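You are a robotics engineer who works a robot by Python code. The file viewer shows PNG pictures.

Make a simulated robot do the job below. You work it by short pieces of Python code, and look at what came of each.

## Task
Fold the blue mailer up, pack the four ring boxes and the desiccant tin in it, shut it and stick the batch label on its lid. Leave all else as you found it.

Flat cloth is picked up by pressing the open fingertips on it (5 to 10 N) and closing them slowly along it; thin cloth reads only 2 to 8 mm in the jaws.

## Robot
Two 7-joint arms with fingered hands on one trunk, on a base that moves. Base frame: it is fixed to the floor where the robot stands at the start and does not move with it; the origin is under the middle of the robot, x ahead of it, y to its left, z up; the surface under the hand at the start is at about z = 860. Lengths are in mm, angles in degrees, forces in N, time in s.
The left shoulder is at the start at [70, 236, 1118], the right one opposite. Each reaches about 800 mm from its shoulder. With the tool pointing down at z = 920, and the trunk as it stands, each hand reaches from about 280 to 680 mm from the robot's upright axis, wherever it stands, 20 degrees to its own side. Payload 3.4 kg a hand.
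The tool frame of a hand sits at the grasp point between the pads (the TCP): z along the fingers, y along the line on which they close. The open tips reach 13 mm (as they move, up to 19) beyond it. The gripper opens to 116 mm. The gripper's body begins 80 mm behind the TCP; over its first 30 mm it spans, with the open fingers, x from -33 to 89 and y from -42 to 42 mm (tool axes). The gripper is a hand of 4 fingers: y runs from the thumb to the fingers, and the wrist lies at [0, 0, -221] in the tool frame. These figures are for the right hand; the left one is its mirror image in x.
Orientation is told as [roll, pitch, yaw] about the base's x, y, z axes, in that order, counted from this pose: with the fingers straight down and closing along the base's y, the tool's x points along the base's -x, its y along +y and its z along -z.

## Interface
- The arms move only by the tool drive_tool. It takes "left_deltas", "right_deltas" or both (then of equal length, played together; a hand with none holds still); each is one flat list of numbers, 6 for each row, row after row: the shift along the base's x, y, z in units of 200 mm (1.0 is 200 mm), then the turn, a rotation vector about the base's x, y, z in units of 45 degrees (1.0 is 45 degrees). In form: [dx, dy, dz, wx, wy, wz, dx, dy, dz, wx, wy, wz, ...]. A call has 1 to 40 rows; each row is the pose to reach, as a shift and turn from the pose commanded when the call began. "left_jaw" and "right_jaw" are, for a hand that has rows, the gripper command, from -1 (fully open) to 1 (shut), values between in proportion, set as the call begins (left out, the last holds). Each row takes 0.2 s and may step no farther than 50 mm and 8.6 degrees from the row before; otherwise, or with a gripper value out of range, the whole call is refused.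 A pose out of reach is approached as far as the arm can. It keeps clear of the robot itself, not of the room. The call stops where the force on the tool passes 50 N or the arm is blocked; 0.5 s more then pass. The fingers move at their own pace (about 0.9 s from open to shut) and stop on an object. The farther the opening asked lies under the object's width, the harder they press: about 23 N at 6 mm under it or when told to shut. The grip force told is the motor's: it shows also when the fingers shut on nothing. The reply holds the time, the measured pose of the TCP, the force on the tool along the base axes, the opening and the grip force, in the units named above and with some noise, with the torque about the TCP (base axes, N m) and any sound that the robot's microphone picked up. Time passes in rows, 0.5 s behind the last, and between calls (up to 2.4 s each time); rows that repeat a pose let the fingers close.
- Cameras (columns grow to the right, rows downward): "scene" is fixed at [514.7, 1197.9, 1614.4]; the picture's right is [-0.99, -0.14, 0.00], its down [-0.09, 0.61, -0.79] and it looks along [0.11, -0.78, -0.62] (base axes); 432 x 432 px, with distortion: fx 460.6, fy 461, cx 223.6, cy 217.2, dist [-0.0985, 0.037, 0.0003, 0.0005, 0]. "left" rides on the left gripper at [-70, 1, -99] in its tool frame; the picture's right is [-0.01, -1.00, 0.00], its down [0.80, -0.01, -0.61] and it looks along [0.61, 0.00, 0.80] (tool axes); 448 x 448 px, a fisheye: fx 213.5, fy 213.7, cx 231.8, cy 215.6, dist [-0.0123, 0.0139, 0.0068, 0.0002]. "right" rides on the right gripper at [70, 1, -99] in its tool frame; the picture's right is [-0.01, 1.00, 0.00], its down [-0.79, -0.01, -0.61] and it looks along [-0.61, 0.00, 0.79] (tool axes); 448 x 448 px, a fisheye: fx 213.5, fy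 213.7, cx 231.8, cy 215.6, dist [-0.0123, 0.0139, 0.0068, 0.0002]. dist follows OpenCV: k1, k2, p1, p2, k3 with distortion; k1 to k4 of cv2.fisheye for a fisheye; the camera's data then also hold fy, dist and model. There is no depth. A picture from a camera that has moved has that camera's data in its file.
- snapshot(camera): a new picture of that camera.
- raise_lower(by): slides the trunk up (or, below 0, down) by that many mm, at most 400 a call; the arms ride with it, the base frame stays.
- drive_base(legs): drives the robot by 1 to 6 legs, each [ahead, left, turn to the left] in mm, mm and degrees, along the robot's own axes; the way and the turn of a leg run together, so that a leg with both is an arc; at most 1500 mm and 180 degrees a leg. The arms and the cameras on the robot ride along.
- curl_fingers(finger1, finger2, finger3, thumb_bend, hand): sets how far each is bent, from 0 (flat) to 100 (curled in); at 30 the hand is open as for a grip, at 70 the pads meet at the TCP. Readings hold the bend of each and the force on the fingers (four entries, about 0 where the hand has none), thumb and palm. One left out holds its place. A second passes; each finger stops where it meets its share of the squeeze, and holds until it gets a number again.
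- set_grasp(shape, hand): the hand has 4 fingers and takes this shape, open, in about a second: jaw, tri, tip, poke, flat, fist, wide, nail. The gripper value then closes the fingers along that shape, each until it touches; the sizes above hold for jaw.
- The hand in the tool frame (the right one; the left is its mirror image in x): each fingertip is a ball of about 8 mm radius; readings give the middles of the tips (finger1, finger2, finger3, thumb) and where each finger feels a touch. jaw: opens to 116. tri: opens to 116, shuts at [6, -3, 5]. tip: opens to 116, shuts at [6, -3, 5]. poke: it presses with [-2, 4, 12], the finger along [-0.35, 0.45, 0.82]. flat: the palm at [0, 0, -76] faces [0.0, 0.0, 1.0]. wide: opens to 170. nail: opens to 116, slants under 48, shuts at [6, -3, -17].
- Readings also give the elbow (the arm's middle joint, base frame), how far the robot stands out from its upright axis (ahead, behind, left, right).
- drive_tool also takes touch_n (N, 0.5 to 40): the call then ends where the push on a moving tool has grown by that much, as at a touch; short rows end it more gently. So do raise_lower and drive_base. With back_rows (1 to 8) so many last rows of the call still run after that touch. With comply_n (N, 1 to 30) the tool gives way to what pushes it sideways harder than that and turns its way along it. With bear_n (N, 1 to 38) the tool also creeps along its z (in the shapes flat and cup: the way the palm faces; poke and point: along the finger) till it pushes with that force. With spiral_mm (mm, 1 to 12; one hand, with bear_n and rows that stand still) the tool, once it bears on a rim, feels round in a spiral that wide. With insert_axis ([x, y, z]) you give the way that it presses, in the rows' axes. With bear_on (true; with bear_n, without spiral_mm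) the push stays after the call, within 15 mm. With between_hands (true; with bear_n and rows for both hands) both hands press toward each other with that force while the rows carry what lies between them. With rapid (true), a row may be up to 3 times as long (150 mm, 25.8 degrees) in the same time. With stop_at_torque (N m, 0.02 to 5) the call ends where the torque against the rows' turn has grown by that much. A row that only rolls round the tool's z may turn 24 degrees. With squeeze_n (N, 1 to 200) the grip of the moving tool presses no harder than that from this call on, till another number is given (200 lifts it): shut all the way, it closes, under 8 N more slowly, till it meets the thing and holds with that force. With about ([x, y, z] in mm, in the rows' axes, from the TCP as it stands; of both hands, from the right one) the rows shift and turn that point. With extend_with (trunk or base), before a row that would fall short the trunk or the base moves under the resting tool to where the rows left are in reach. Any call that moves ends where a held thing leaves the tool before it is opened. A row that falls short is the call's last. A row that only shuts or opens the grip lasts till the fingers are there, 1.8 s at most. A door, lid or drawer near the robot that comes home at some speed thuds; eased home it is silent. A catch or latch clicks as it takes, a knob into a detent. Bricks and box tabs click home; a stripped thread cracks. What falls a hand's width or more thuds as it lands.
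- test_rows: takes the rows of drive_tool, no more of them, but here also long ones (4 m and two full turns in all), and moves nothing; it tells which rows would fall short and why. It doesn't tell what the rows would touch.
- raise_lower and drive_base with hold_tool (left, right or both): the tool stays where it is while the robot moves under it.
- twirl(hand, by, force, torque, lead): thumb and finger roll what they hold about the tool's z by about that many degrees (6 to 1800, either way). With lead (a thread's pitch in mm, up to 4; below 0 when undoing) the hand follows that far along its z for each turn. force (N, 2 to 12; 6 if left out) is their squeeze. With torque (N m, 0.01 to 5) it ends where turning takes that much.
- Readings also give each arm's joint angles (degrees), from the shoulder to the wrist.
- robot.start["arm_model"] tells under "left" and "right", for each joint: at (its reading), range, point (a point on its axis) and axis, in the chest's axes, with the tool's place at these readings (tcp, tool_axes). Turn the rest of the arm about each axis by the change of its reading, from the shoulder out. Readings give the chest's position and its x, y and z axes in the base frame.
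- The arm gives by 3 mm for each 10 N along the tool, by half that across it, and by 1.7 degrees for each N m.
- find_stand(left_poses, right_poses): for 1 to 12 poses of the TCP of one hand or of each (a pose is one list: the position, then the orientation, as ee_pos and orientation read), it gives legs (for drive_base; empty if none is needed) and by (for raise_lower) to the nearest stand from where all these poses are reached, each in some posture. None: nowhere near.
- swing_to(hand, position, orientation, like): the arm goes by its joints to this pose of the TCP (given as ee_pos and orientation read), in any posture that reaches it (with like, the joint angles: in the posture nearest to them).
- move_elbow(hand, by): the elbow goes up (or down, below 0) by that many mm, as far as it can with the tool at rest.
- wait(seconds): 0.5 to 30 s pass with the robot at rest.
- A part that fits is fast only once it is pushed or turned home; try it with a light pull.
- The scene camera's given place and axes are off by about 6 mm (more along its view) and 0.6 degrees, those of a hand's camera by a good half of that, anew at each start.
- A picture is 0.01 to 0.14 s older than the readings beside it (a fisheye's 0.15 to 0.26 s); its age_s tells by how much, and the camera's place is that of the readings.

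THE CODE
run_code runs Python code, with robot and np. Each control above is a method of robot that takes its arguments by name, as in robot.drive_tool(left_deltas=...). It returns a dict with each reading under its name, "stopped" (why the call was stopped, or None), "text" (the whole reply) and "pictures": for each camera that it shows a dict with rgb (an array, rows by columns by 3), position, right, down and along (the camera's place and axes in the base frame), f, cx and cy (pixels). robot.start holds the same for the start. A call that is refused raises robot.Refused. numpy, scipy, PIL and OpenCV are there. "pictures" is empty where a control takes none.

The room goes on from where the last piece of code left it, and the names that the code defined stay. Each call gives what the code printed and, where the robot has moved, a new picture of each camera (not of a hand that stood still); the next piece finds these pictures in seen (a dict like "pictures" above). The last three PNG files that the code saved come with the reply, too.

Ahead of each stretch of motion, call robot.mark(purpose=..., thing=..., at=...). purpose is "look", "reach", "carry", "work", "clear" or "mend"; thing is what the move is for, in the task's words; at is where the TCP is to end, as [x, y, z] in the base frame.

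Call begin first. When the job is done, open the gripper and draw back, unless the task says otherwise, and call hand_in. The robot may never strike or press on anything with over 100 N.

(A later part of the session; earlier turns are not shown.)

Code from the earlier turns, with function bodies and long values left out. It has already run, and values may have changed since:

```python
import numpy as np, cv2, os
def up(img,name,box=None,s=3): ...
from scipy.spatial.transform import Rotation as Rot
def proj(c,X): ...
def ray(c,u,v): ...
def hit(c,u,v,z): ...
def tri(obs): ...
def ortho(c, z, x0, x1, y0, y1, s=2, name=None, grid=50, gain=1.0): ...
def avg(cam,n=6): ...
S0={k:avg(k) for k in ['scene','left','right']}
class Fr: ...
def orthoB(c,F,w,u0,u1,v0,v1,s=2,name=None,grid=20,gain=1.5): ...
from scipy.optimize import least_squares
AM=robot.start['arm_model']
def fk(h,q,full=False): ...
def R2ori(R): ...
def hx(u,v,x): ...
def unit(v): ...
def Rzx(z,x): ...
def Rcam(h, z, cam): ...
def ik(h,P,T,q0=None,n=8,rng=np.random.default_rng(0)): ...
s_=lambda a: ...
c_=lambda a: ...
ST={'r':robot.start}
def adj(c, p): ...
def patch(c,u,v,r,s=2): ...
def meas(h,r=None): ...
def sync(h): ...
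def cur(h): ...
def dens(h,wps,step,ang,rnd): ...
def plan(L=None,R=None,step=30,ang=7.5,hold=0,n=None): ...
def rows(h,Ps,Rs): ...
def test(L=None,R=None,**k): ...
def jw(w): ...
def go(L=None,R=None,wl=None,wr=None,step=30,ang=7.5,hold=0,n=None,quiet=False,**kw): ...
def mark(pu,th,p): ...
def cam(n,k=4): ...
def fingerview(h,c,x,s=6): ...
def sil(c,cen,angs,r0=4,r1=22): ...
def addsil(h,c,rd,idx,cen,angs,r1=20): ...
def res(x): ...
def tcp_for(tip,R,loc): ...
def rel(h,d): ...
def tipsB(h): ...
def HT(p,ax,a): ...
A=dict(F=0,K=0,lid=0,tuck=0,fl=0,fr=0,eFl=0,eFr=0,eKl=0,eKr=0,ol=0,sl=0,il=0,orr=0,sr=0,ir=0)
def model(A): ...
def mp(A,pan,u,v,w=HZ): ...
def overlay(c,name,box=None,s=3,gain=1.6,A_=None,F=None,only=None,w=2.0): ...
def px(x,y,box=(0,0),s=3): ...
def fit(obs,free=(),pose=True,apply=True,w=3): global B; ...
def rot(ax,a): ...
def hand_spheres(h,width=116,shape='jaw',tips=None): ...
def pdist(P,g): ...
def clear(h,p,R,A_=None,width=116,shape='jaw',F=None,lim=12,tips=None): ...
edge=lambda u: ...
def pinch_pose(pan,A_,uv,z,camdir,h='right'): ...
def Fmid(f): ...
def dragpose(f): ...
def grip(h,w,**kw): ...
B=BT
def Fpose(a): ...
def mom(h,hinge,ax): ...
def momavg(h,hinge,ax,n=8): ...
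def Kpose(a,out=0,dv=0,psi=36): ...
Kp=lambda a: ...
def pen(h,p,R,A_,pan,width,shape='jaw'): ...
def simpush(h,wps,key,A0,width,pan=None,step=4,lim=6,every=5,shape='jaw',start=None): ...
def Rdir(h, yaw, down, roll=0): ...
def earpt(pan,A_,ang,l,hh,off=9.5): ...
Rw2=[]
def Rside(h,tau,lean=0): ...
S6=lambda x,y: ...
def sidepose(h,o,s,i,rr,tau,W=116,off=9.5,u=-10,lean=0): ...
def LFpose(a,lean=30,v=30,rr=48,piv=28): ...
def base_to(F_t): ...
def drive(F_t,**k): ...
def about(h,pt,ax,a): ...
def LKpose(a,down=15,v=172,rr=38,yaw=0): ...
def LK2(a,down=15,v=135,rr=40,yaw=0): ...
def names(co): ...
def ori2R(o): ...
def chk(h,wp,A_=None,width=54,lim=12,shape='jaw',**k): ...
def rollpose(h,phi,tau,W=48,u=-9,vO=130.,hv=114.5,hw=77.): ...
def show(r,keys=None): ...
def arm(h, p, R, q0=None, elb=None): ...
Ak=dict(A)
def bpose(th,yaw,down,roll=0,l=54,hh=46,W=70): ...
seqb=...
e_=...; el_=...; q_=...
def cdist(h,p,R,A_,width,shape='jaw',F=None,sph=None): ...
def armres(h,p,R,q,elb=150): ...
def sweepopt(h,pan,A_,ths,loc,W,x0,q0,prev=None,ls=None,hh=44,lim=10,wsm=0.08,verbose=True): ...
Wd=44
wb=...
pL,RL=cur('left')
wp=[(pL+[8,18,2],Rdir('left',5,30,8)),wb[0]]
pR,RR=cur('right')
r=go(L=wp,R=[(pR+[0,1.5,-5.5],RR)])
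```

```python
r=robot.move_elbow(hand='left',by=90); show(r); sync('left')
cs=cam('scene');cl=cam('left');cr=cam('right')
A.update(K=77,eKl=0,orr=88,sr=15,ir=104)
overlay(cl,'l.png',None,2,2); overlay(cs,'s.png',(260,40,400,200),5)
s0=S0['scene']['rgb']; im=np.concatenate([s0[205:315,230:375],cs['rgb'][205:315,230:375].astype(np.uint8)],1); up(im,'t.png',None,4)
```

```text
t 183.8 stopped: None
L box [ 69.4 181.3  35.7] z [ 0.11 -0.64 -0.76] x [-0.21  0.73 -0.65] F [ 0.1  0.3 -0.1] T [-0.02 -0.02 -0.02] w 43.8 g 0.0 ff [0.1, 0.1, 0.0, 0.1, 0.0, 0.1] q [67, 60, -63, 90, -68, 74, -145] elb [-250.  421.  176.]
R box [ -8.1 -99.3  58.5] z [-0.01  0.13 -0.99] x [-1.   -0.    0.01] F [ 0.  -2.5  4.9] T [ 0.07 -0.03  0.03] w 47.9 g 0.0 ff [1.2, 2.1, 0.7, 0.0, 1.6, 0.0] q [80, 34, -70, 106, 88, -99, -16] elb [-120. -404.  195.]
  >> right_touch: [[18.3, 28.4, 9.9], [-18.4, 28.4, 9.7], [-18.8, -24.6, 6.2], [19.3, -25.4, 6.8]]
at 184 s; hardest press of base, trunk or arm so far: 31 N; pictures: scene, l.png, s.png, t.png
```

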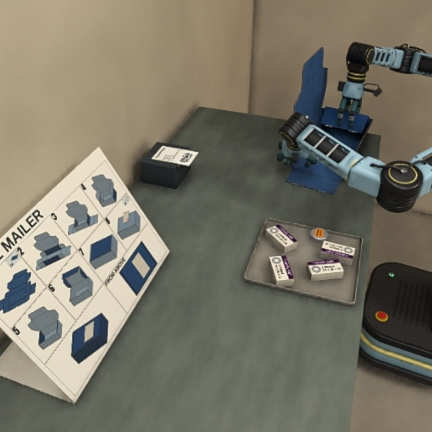

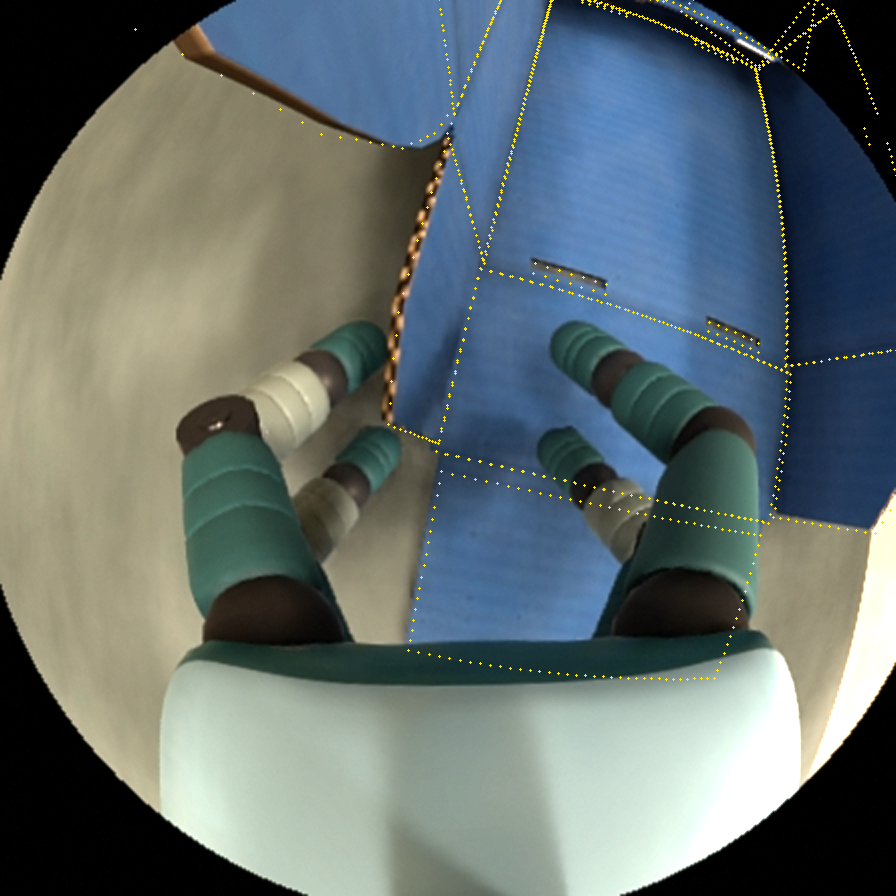

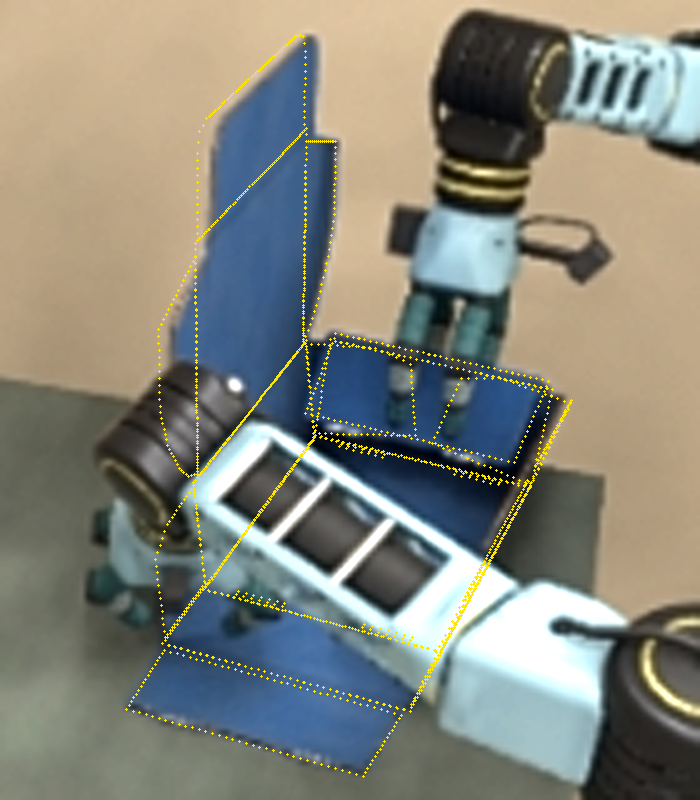

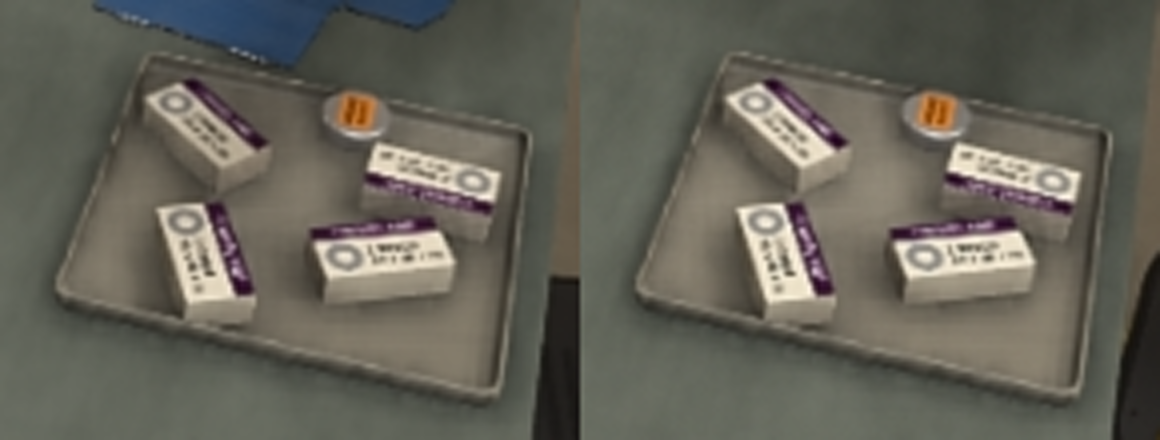

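```python
mark('work','mailer back left ear',wb[-1][0])
r=robot.drive_tool(right_deltas=[0]*6*3,bear_n=10,bear_on=True); show(r); sync('right')
r=go(L=wb[1:4],step=14)
cs=cam('scene');cl=cam('left');cr=cam('right')
A.update(K=78,eKl=70)
overlay(cl,'l.png',None,2,2); overlay(cs,'s.png',(260,40,400,200),5); overlay(cr,'r.png',None,2,2)
```

```text
t 184.8 stopped: None
L box [ 69.2 181.3  35.5] z [ 0.12 -0.64 -0.76] x [-0.21  0.73 -0.65] F [-0.4 -0.9 -0.3] T [-0.01  0.03 -0.01] w 43.8 g 0.0 ff [0.0, 0.0, 0.1, 0.0, 0.0, 0.0] q [66, 60, -63, 90, -68, 74, -145] elb [-248.  422.  178.]
R box [ -8.9 -98.5  56.3] z [-0.01  0.13 -0.99] x [-1.   -0.    0.01] F [-0.5 -2.4  5.9] T [0.05 0.01 0.01] w 48.4 g 0.1 ff [1.7, 2.4, 1.0, 0.1, 1.6, 0.0] q [80, 33, -70, 106, 88, -99, -16] elb [-120. -400.  197.]
  >> right_touch: [[18.0, 27.5, 9.6], [-19.3, 27.6, 8.8], [-18.8, -24.8, 6.1], [18.0, -24.4, 5.9]]
t 186.7 stopped: None
L box [  5.7 156.4  47.2] z [ 0.11 -0.64 -0.76] x [-0.21  0.73 -0.65] F [ 0.5  0.8 -0.3] T [-0.    0.03  0.03] w 43.4 g 0.0 ff [1.0, 0.0, 0.0, 0.0, 0.1, 0.0] q [64, 70, -62, 109, -67, 68, -136] elb [-291.  443.  194.]
R box [ -8.6 -98.4  53.7] z [-0.01  0.14 -0.99] x [-1.   -0.    0.01] F [ 0.  -0.1  8.5] T [0.13 0.01 0.07] w 47.8 g 0.1 ff [2.8, 4.1, 0.7, 0.0, 1.4, 0.0] q [79, 34, -70, 106, 88, -98, -16] elb [-120. -401.  194.]
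  >> left_touch: [[-22.9, 26.5, 8.4], -, -, -]
  >> right_touch: [[18.0, 27.8, 10.2], [-19.2, 28.2, 9.2], [-17.0, -25.0, 6.2], [18.3, -23.9, 6.6]]
at 187 s; hardest press of base, trunk or arm so far: 31 N; pictures: scene, right, left, l.png, s.png, r.png
```

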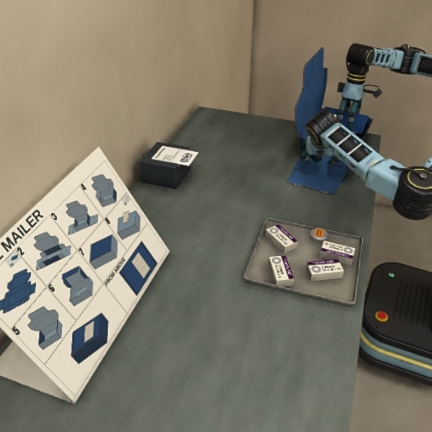

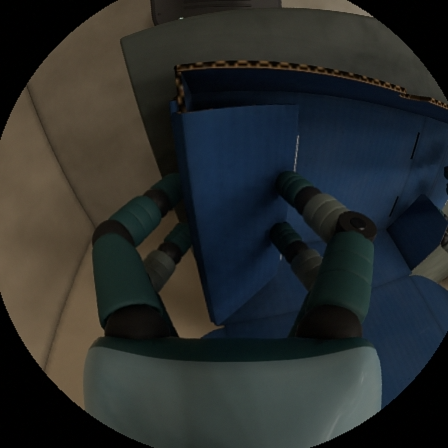

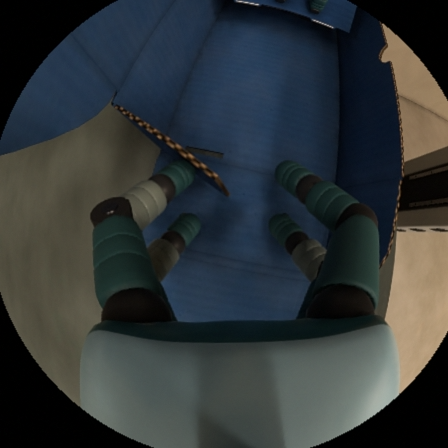

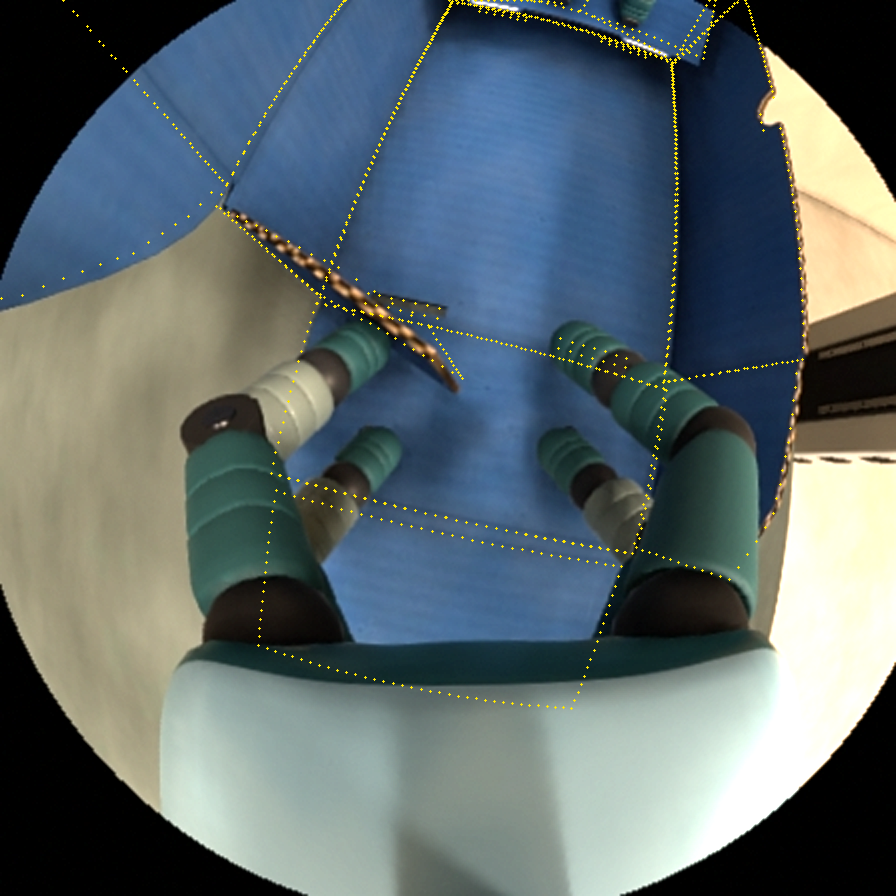

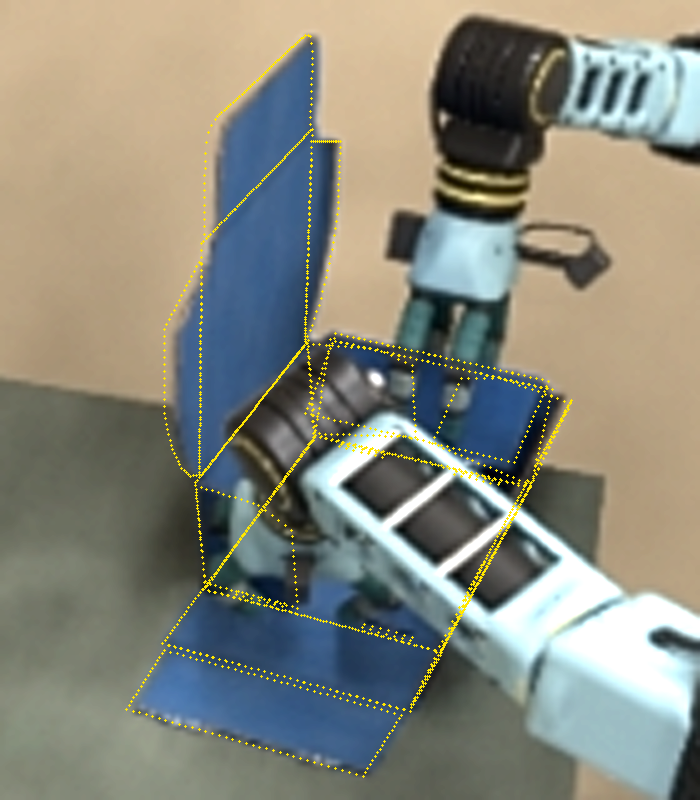

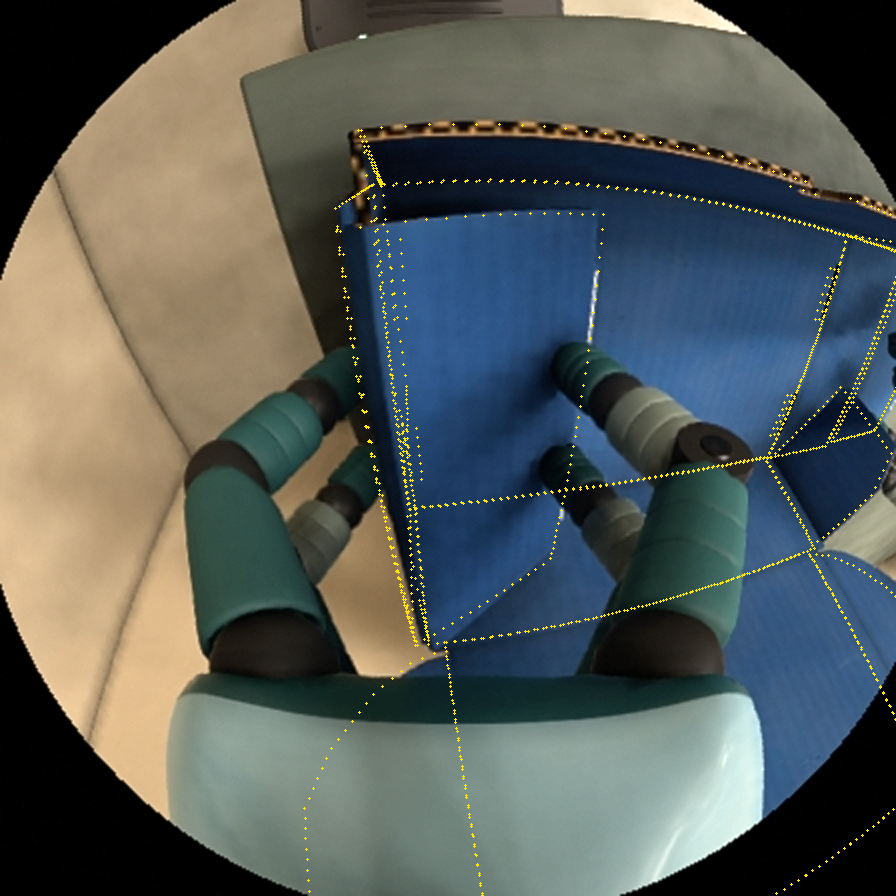

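```python
r=go(L=wb[4:],step=14)
cl=cam('left')
A.update(K=78,eKl=170)
overlay(cl,'l.png',None,2,2)
Af=dict(A); Af.update(eKl=88,F=78)
for Wd,loc in ((44,[-19,-30,5]),):
    print(Wd,loc); wf=sweepopt('left','eFl',Af,(-8,20,45,70,95,120,145,160,172),loc,Wd,[0,42,-15,55,46],[40,75,-45,125,-70,60,-115])
```

```text
t 189.2 stopped: None
L box [34.1 56.5 41.5] z [ 0.38 -0.61 -0.7 ] x [-0.49  0.51 -0.71] F [-2.6  0.6 -0.2] T [ 0.02 -0.05  0.03] w 43.4 g 0.0 ff [1.7, 0.0, 0.0, 0.1, 0.0, 0.1] q [67, 61, -70, 120, -96, 50, -86] elb [-247.  420.  174.]
R box [ -7.9 -97.4  53.4] z [-0.01  0.14 -0.99] x [-1.   -0.    0.01] F [ 1.3 -1.8  8.3] T [ 0.16  0.   -0.05] w 48.3 g 0.1 ff [2.6, 4.0, 1.1, 0.1, 1.7, 0.1] q [80, 33, -70, 106, 88, -98, -16] elb [-118. -397.  192.]
  >> left_touch: [[-22.6, 30.9, 14.2], -, -, -]
  >> right_touch: [[19.5, 27.7, 9.5], [-19.5, 27.8, 8.8], [-19.6, -25.0, 6.4], [18.7, -24.6, 6.3]]
44 [-19, -30, 5]
-8 [  4.  50. -11.  55.  45.] [-71. 186.  37.] [('eFl', 'tip2', 7.6)] [  12.   73.   -8.  120.  -69.   79. -157.] 0.3
20 [  4.  50. -11.  55.  44.] [-45. 188.  42.] [('eFl', 'tip2', -0.0)] [  27.   71.  -22.  114.  -70.   81. -157.] 0.0
45 [  4.  50. -11.  55.  44.] [-23. 179.  47.] [('eFl', 'tip2', 0.0)] [  41.   69.  -35.  110.  -70.   80. -156.] 0.0
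70 [  4.  50. -11.  55.  44.] [ -7. 161.  50.] [('eFl', 'tip2', 0.0)] [  47.   64.  -40.  107.  -72.   80. -154.] 0.0
95 [  1.  52. -22.  53.  51.] [ -1. 131.  62.] [('eFl', 'tip2', -0.0), ('eKl', 'tip0', 4.5)] [  52.   57.  -42.  106.  -76.   86. -162.] 21.3
120 [  2.  53. -21.  55.  44.] [ -1. 108.  55.] [('eFl', 'tip2', 0.0), ('eKl', 'mid0', -9.0)] [  57.   56.  -49.  108.  -77.   81. -157.] 180.5
145 [ -1.  57. -26.  55.  44.] [-13.  83.  55.] [('eFl', 'tip2', -0.0)] [  62.   53.  -54.  110.  -79.   82. -157.] 0.1
160 [ -8.  64. -25.  56.  46.] [-24.  69.  55.] [('eFl', 'tip2', -0.0)] [  64.   46.  -54.  109.  -84.   92. -157.] 0.5
172 [-35.  61.   0.  58.  45.] [-34.  60.  45.] [('F', 'mid2', 8.0), ('eFl', 'tip2', -0.0)] [  66.   39.  -57.   99.  -78.  100. -158.] 7.1
at 189 s; hardest press of base, trunk or arm so far: 31 N; pictures: scene, left, l.png
```

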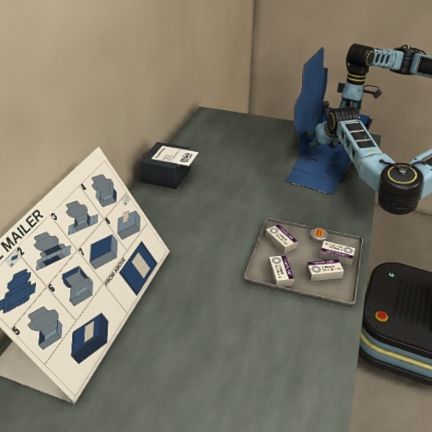

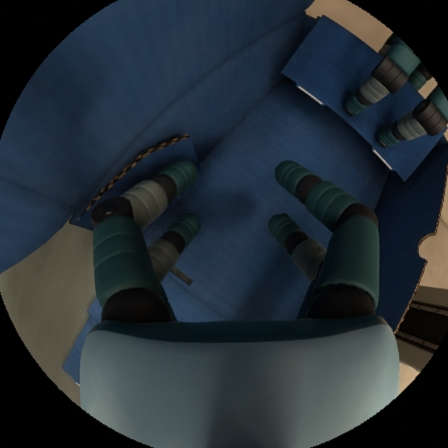

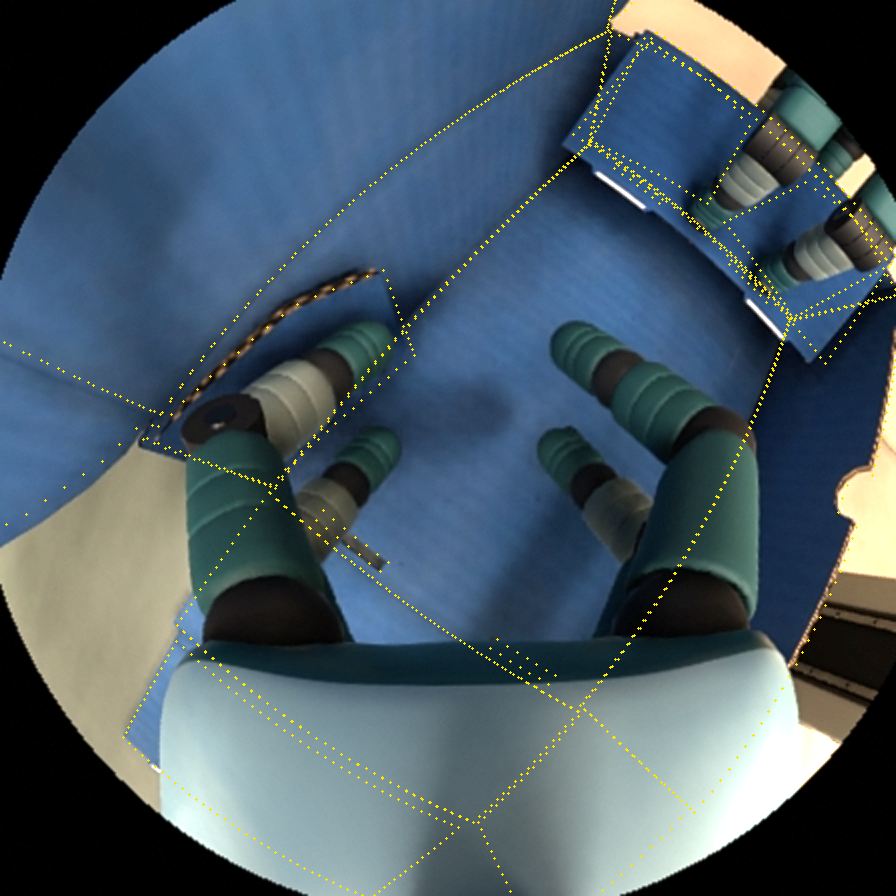

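```python
Wd=80
wf=sweepopt('left','eFl',Af,(-9,20,45,70,95,120,145,160,172),[-19,8+Wd/2,5],Wd,[0,52,85,55,46],[60,70,-60,120,-70,60,-55],hh=42)
```

```text
-9 [-8. 46. 87. 55. 42.] [-129.  143.   75.] [('eFl', 'mid1', 1.0)] [ 63.  88. -61. 129. -51.  71. -68.] 0.3
20 [-8. 46. 87. 55. 42.] [-102.  145.   81.] [('eFl', 'tip1', 0.0)] [ 65.  82. -61. 123. -52.  74. -67.] 0.0
45 [-8. 46. 87. 55. 42.] [-80. 136.  85.] [('eFl', 'tip1', 0.0)] [ 66.  76. -60. 119. -54.  76. -64.] 0.0
70 [-8. 46. 87. 55. 42.] [-64. 118.  89.] [('eFl', 'tip1', 0.0)] [ 67.  71. -60. 116. -57.  76. -61.] 0.0
95 [-8. 46. 87. 55. 42.] [-57.  95.  90.] [('eFl', 'tip1', 0.0)] [ 72.  67. -66. 115. -58.  74. -58.] 0.0
120 [-24.  49.  76.  55.  42.] [-74.  84.  85.] [('eFl', 'tip1', -0.0)] [ 90.  61. -86. 111. -51.  78. -83.] 1.3
145 [-40.  54.  64.  55.  42.] [-93.  83.  75.] [('eFl', 'tip1', 0.0)] [  82.   54.  -76.  110.  -57.   90. -101.] 1.4
160 [-50.  58.  55.  55.  42.] [-103.   87.   68.] [('eFl', 'tip1', -0.0)] [  86.   52.  -80.  110.  -58.   93. -116.] 0.6
172 [-56.  59.  47.  58.  42.] [-109.   91.   62.] [('F', 'tip1', 8.0), ('eFl', 'tip1', 0.0)] [  85.   51.  -79.  110.  -59.   96. -129.] 2.8
at 189 s; hardest press of base, trunk or arm so far: 31 N; pictures: none, as the robot has not moved
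```

```python
pL,RL=cur('left')
tr=[(pL+[-22,6,30],RL),(np.array([-35,100,128]),None),(np.array([-128,142,128]),wf[0][1]),(wf[0][0]+[-8,0,4],wf[0][1])]
for e_ in (90,150):
    a_=dict(Af); a_['eKl']=e_; print(e_); chk('left',tr,a_,80,lim=8)
test(L=tr+wf)
```

```text
90
0 [19. 60. 64.] [ 0.38 -0.61 -0.7 ] [('eKl', 'mid0', -8.9)]
1 [ 2. 71. 84.] [ 0.38 -0.61 -0.7 ] [('eKl', 'mid0', -8.5)]
2 [-14.  83. 104.] [ 0.38 -0.61 -0.7 ] [('eKl', 'tip0', 1.4)]
12 [-132.  142.  107.] [-0.09 -0.69 -0.72] [('eFl', 'tip1', 6.2)]
rows 14
150
0 [19. 60. 64.] [ 0.38 -0.61 -0.7 ] [('eKl', 'tip1', -8.0)]
12 [-132.  142.  107.] [-0.09 -0.69 -0.72] [('eFl', 'tip1', 6.2)]
rows 14
TEST 29 every row is in reach
left fingertips at the last pose, as now bent (base frame): [[259.0, -73.0, 914.0], [275.0, -42.0, 900.0], [229.0, -11.0, 923.0], [214.0, -43.0, 936.0]]
at 189 s; hardest press of base, trunk or arm so far: 31 N; pictures: scene
```

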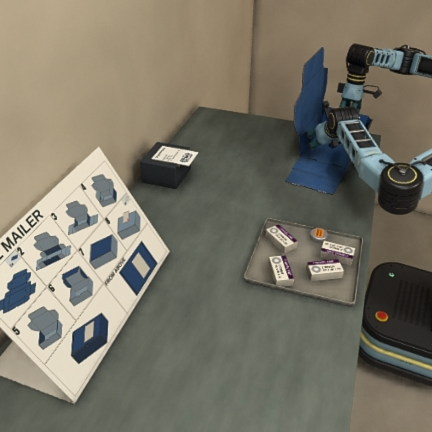

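```python
tr=[(pL+[-30,6,28],RL),(np.array([-45,100,128]),None),(np.array([-134,142,128]),wf[0][1]),(wf[0][0]+[-8,0,2],wf[0][1])]
mark('reach','mailer front left ear',tr[-1][0])
r=go(L=tr,wl=80,step=32,ang=8.2)
mark('work','mailer front left ear',wf[-1][0])
r=go(L=wf[:4],step=15)
cs=cam('scene');cl=cam('left')
A.update(eKl=90,eFl=70)
overlay(cl,'l.png',None,2,2); overlay(cs,'s.png',(260,40,400,200),5)
```

```text
t 192.5 stopped: None
L box [-136.7  143.1   77. ] z [-0.09 -0.69 -0.72] x [-0.99  0.16 -0.03] F [ 0.7 -0.2 -0.1] T [-0.01  0.01  0.02] w 79.6 g 0.0 ff [0.1, 0.1, 0.1, 0.1, 0.0, 0.0] q [65, 90, -62, 132, -50, 70, -68] elb [-371.  465.  228.]
R box [ -8.2 -98.1  51. ] z [-0.01  0.14 -0.99] x [-1.   -0.    0.01] F [ 0.8 -0.9  9. ] T [ 0.25 -0.02 -0.01] w 48.6 g 0.0 ff [3.3, 4.8, 0.8, 0.0, 1.4, 0.0] q [79, 34, -70, 106, 88, -98, -16] elb [-122. -399.  189.]
  >> right_touch: [[18.8, 27.9, 9.0], [-18.5, 28.0, 8.8], [-18.4, -25.0, 5.3], [18.9, -24.8, 4.7]]
t 194.4 stopped: None
L box [-63.6 118.8  88.1] z [-0.09 -0.69 -0.72] x [-0.99  0.16 -0.03] F [-0.8  1.1 -0.5] T [0.03 0.04 0.03] w 79.5 g 0.0 ff [1.1, 0.0, 0.0, 0.0, 0.0, 0.1] q [71, 72, -65, 117, -56, 75, -62] elb [-290.  447.  206.]
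R box [ -7.5 -98.1  50.2] z [-0.01  0.14 -0.99] x [-1.   -0.    0.01] F [ 1.4 -0.7  6.9] T [ 0.19 -0.1   0.  ] w 48.1 g 0.0 ff [1.8, 5.9, 1.2, 0.0, 1.2, 0.0] q [79, 34, -70, 106, 88, -98, -17] elb [-123. -400.  191.]
  >> left_touch: [[-21.8, 44.1, 7.7], -, -, -]
  >> right_touch: [[18.6, 28.1, 9.1], [-18.8, 28.1, 8.9], [-18.6, -25.0, 5.8], [18.7, -25.3, 5.6]]
at 194 s; hardest press of base, trunk or arm so far: 31 N; pictures: scene, left, l.png, s.png
```

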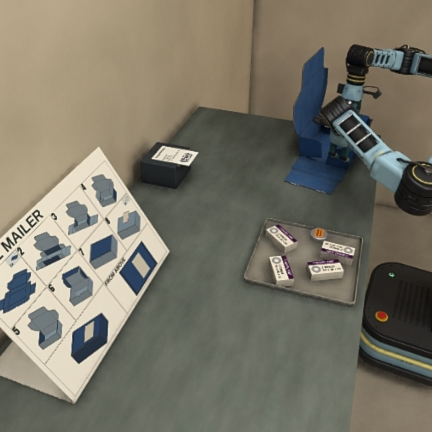

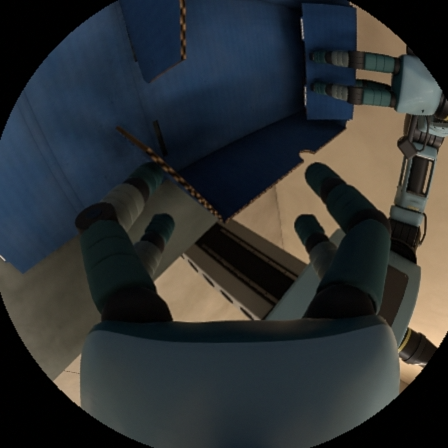

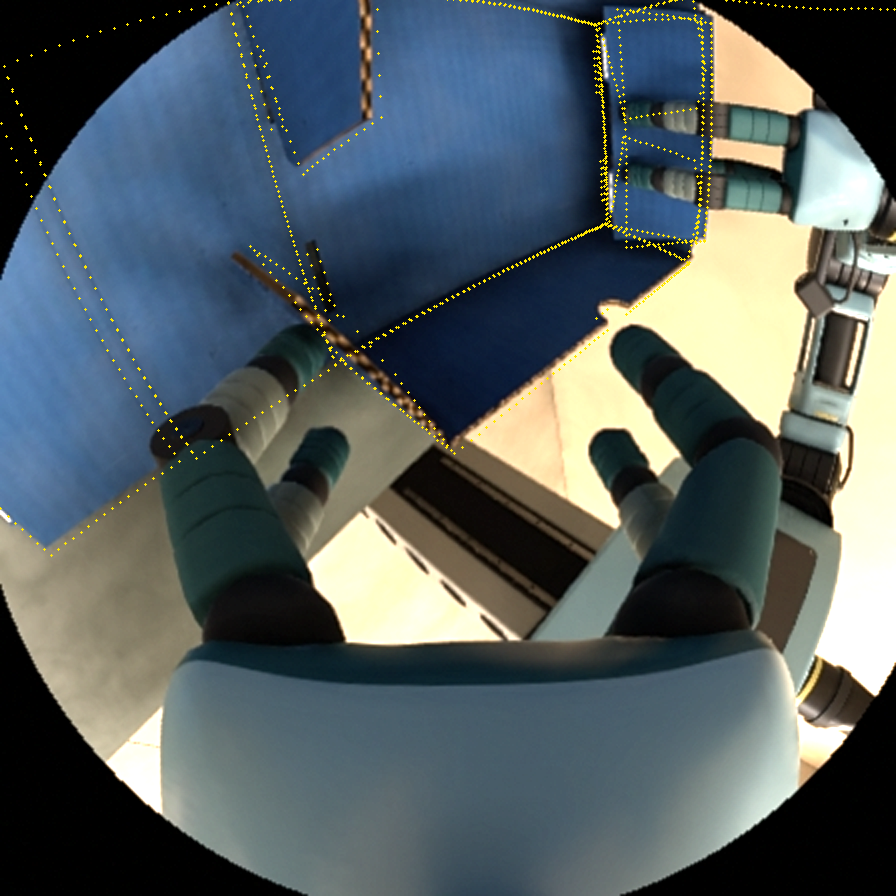

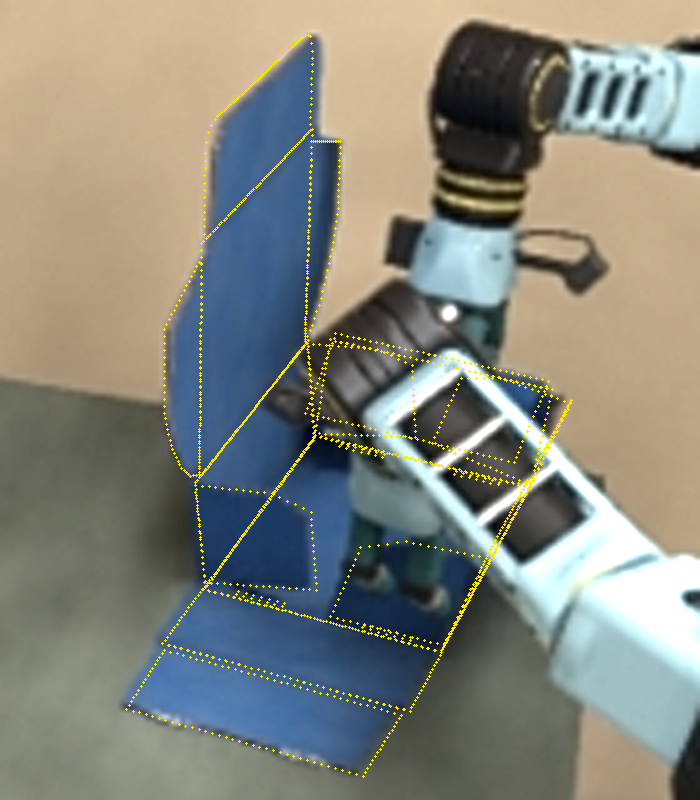

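```python
r=go(L=wf[4:],step=15)
cl=cam('left'); A.update(eFl=170); overlay(cl,'l0.png',None,2,2)
def Rdown(h,camdeg,lean=0,tilt=0):
    # fingers down, camera toward direction camdeg (0=+u, 90=+v); lean>0: wrist toward -u; tilt>0: wrist toward +v
    R_=Rcam(h,[0,0,-1],[c_(camdeg),s_(camdeg),0]); return rot([-1,0,0],tilt)@rot([0,-1,0],lean)@R_
Re=Rdown('left',0,15); print(Re.round(2))
pe=tcp_for([0,117,41],Re,[0,0,5])
pL,RL=cur('left')
tr=[(pL+[22,6,28],RL),(np.array([-45,112,112]),None),(pe+[-10,0,66],Re)]
A.update(eFl=90)
chk('left',tr,A,60,lim=8); chk('left',tr+[(pe,Re)],A,60,lim=8); test(L=tr+[(pe,Re)])
```

```text
t 197.7 stopped: None
L box [-108.5   90.4   63.1] z [-0.43 -0.29 -0.86] x [ 0.07  0.93 -0.36] F [1.4 1.1 1.8] T [-0.   -0.09  0.09] w 79.2 g 0.1 ff [2.0, 0.1, 0.0, 0.0, 0.0, 0.0] q [73, 49, -66, 111, -65, 102, -125] elb [-201.  385.  183.]
R box [ -7.6 -98.3  49.8] z [-0.01  0.14 -0.99] x [-1.   -0.    0.01] F [0.2 0.5 9. ] T [ 0.21 -0.09 -0.04] w 47.3 g 0.0 ff [2.9, 5.3, 1.2, 0.1, 1.1, 0.0] q [79, 34, -70, 106, 88, -98, -16] elb [-123. -400.  191.]
  >> left_touch: [[-18.9, 45.1, 7.9], -, -, -]
  >> right_touch: [[19.6, 27.2, 9.4], [-20.0, 28.2, 8.6], [-19.0, -24.6, 5.5], [19.4, -25.1, 5.7]]
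[[-0.97  0.    0.26]
 [ 0.    1.    0.  ]
 [-0.26  0.   -0.97]]
0 [-91.  96.  85.] [-0.43 -0.29 -0.85] [('eFl', 'mid0', -2.1)]
1 [-67. 104. 100.] [-0.43 -0.29 -0.85] [('eFl', 'tip0', -3.8)]
2 [-45. 112. 112.] [-0.43 -0.29 -0.86] [('eFl', 'tip0', 7.8)]
rows 17
0 [-90.  96.  85.] [-0.43 -0.29 -0.85] [('eFl', 'mid0', -2.2)]
1 [-67. 104. 101.] [-0.43 -0.29 -0.85] [('eFl', 'tip0', -4.0)]
2 [-45. 112. 112.] [-0.42 -0.29 -0.86] [('eFl', 'tip0', 7.9)]
rows 19
TEST 19 every row is in reach
left fingertips at the last pose, as now bent (base frame): [[391.0, -12.0, 907.0], [356.0, -2.0, 896.0], [324.0, -92.0, 897.0], [358.0, -104.0, 906.0]]
at 198 s; hardest press of base, trunk or arm so far: 31 N; pictures: scene, left, l0.png
```

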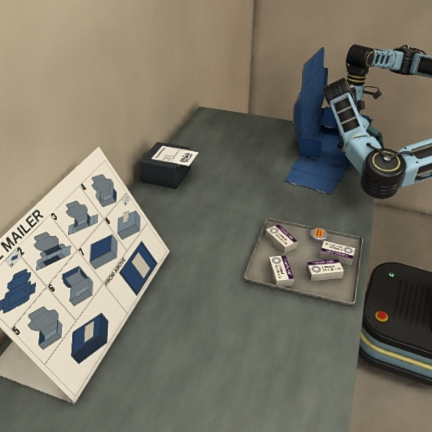

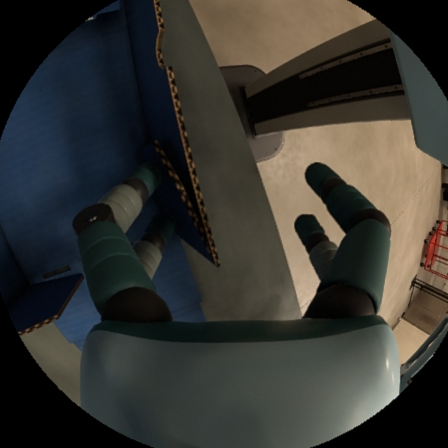

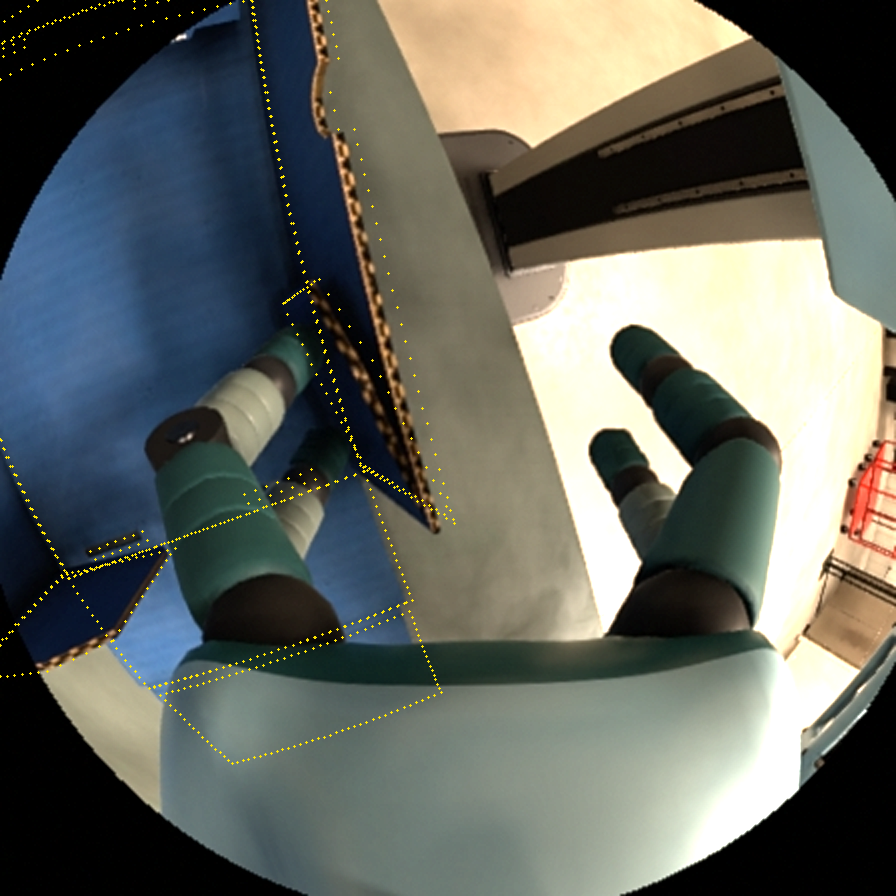

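```python
A['F']=80
tr=[(np.array([-78,98,88]),wf[5][1]),(np.array([-30,112,66]),Rot.from_matrix([wf[5][1],Re]).mean().as_matrix()),(pe+[0,0,2],Re)]
for e_ in (90,):
    a_=dict(A); a_['eFl']=e_; chk('left',tr,a_,80,lim=8)
test(L=tr)
```

```text
0 [-105.   92.   65.] [-0.43 -0.33 -0.84] [('eFl', 'prox0', -12.0)]
1 [-101.   92.   69.] [-0.42 -0.38 -0.82] [('eFl', 'mid0', -9.3)]
2 [-97.  93.  72.] [-0.41 -0.42 -0.81] [('eFl', 'tip0', -8.3)]
3 [-93.  94.  75.] [-0.39 -0.46 -0.8 ] [('eFl', 'tip0', -8.0)]
4 [-90.  95.  78.] [-0.37 -0.5  -0.78] [('eFl', 'mid1', -4.6)]
5 [-86.  96.  81.] [-0.34 -0.54 -0.77] [('eFl', 'mid1', -8.5)]
6 [-82.  97.  85.] [-0.3  -0.57 -0.77] [('eFl', 'mid1', -9.0)]
7 [-78.  98.  88.] [-0.27 -0.6  -0.76] [('eFl', 'tip1', -8.3)]
8 [-66. 101.  83.] [-0.18 -0.56 -0.81] [('eFl', 'tip1', -6.2)]
9 [-54. 105.  77.] [-0.1  -0.5  -0.86] [('eFl', 'tip1', 3.0)]
10 [-42. 108.  72.] [-0.03 -0.44 -0.9 ] [('F', 'tip3', 6.5)]
rows 16
TEST 16 every row is in reach
left fingertips at the last pose, as now bent (base frame): [[391.0, -12.0, 909.0], [356.0, -2.0, 898.0], [324.0, -92.0, 899.0], [358.0, -104.0, 908.0]]
at 198 s; hardest press of base, trunk or arm so far: 31 N; pictures: scene
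```

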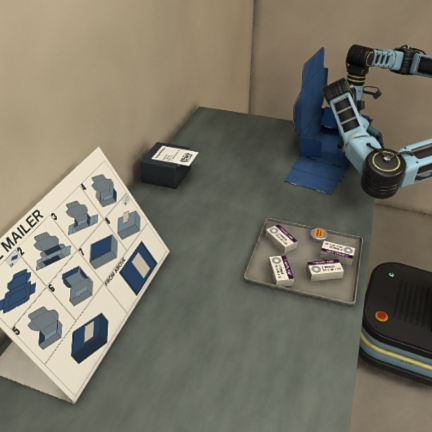

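```python
mark('reach','mailer left ears',pe)
tr[0]=(np.array([-77,98,90]),tr[0][1]); tr[1]=(np.array([-28,112,69]),tr[1][1])
r=go(L=tr,ang=8.2)
cs=cam('scene');cl=cam('left');cr=cam('right')
overlay(cl,'l.png',None,2,2.2); overlay(cr,'r.png',None,2,2); print(tipsB('left'))
```

```text
t 201.4 stopped: None
L box [ -2.2 118.4  48.9] z [ 0.26 -0.   -0.97] x [-0.97  0.   -0.26] F [-0.5  0.  -0.6] T [ 0.02  0.04 -0.01] w 79.6 g 0.1 ff [0.0, 0.1, 0.1, 0.1, 0.0, 0.0] q [86, 50, -79, 121, -103, 92, -23] elb [-198.  387.  220.]
R box [ -7.8 -97.7  49.2] z [-0.01  0.14 -0.99] x [-1.    0.    0.01] F [ 1.9  0.8 10.3] T [ 0.26  0.04 -0.03] w 47.8 g 0.1 ff [5.5, 3.5, 1.2, 0.0, 1.1, 0.0] q [79, 34, -70, 106, 87, -98, -16] elb [-120. -401.  192.]
  >> right_touch: [[19.0, 27.7, 9.3], [-18.7, 28.7, 9.4], [-18.9, -25.3, 5.7], [19.2, -25.4, 6.4]]
[[ 17.5 166.4  48.9]
 [-18.9 166.2  39.4]
 [-19.5  70.5  40.3]
 [ 15.8  70.7  48.8]]
at 201 s; hardest press of base, trunk or arm so far: 31 N; pictures: scene, left, l.png, r.png
```

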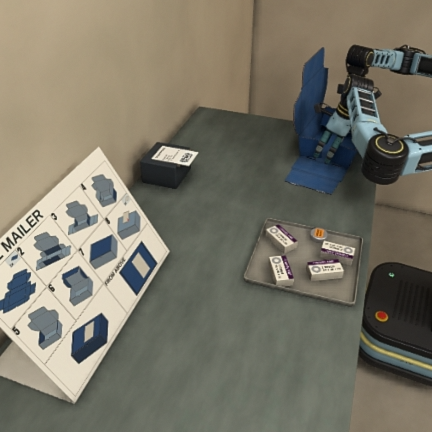

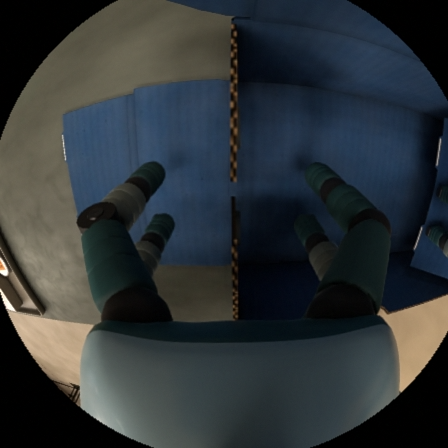

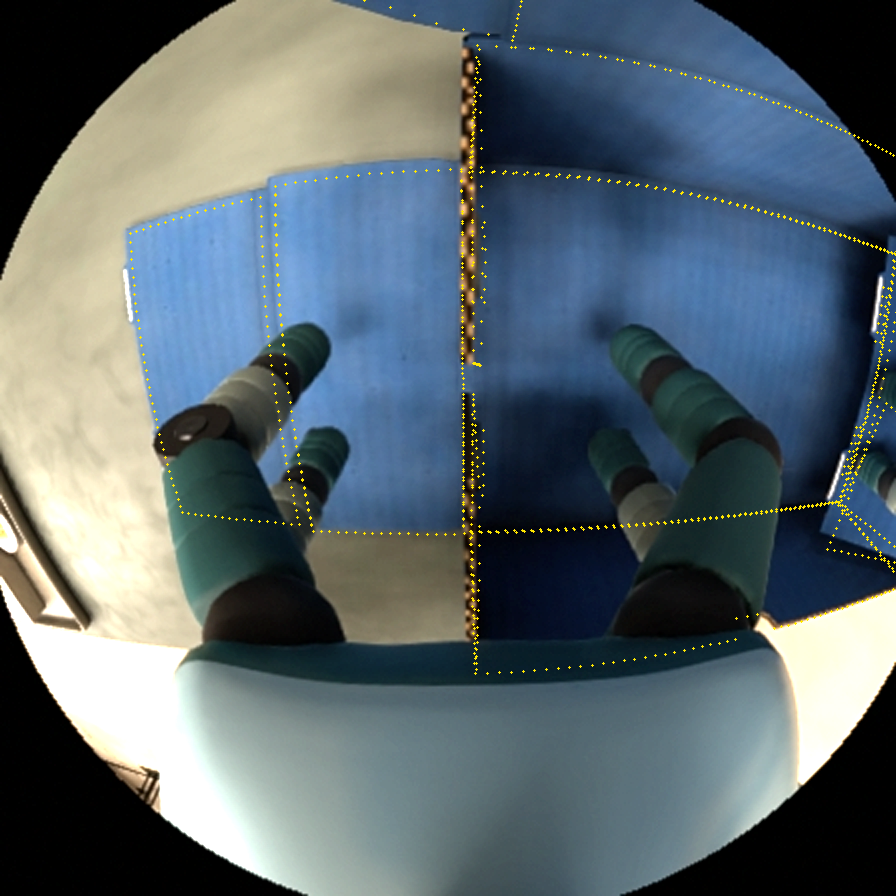

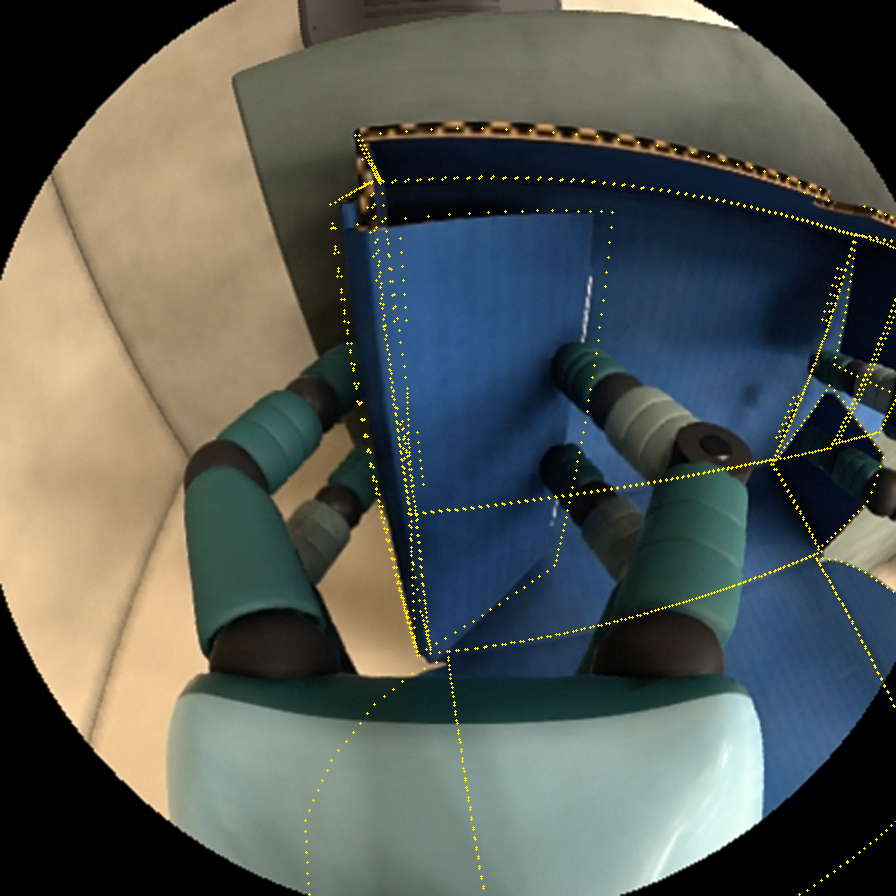

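```python
z0=(0,0)
obs=[(cl,'ol',(78,194),px(268,177,z0,2)),(cl,'il',(72,272),px(126,230,z0,2)),(cl,'eKl',(134,191,1.5),px(470,363,z0,2)),(cl,'K',(150.5,117.5,1.5),px(468,42,z0,2)),(cl,'eFl',(-81,191,1.5),px(470,393,z0,2)),(cl,'ol',(-78,194),px(312,531,z0,2)),
(cr,'F',(-150.5,-116,1.5),px(361,134,z0,2)),(cr,'F',(-150.5,-11,1.5),px(825,193,z0,2)),(cr,'orr',(-78,-194,0),px(343,206,z0,2)),(cr,'orr',(78,-194,0),px(428,660,z0,2)),(cr,'ir',(-72,-272,0),px(594,211,z0,2)),(cr,'ir',(-74.5,-200.5,0),px(366,230,z0,2))]
fit(obs,('F','K','orr','sr','ir','eKl','eFl'))
for pan,s in (('eKl',1),('eFl',-1)): print(pan,[mp(A,pan,s*uu,vv).round(1) for uu,vv in ((81,191),(134,191),(145.5,167))])
print(tipsB('left'),tipsB('right'))
overlay(cl,'l.png',(130,0,330,330),3,2.5)
```

```text
fit [ 0.8  1.5 -0. ] {'F': np.float64(79.9), 'K': np.float64(78.3), 'orr': np.float64(90.2), 'sr': np.float64(14.9), 'ir': np.float64(112.1), 'eKl': np.float64(89.6), 'eFl': np.float64(90.7)} res [ 1.5  3.7  0.2  1.2  0.  -0.1  1.4  0.1  0.  -0.5 -1.3 -0.1  6.2  0.3
 -0.9 -0.8  0.5  0.6 -3.6 -6.9  0.1 -0.6  0.   0.4]
eKl [array([  6.2, 118. ,  19.9]), array([ 17. , 118. ,  71.8]), array([ 42.9, 117.8,  78.1])]
eFl [array([ -5.8, 116.7,  17.8]), array([-15.1, 116.7,  70. ]), array([-40.7, 116.9,  77.1])]
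[[ 16.6 164.9  48.9]
 [-19.8 164.7  39.4]
 [-20.3  69.   40.3]
 [ 15.   69.2  48.8]] [[ -27.9  -66.7   49.3]
 [  10.7  -66.5   48.7]
 [  10.3 -131.    40. ]
 [ -28.5 -130.5   40.2]]
at 201 s; hardest press of base, trunk or arm so far: 31 N; pictures: l.png
```

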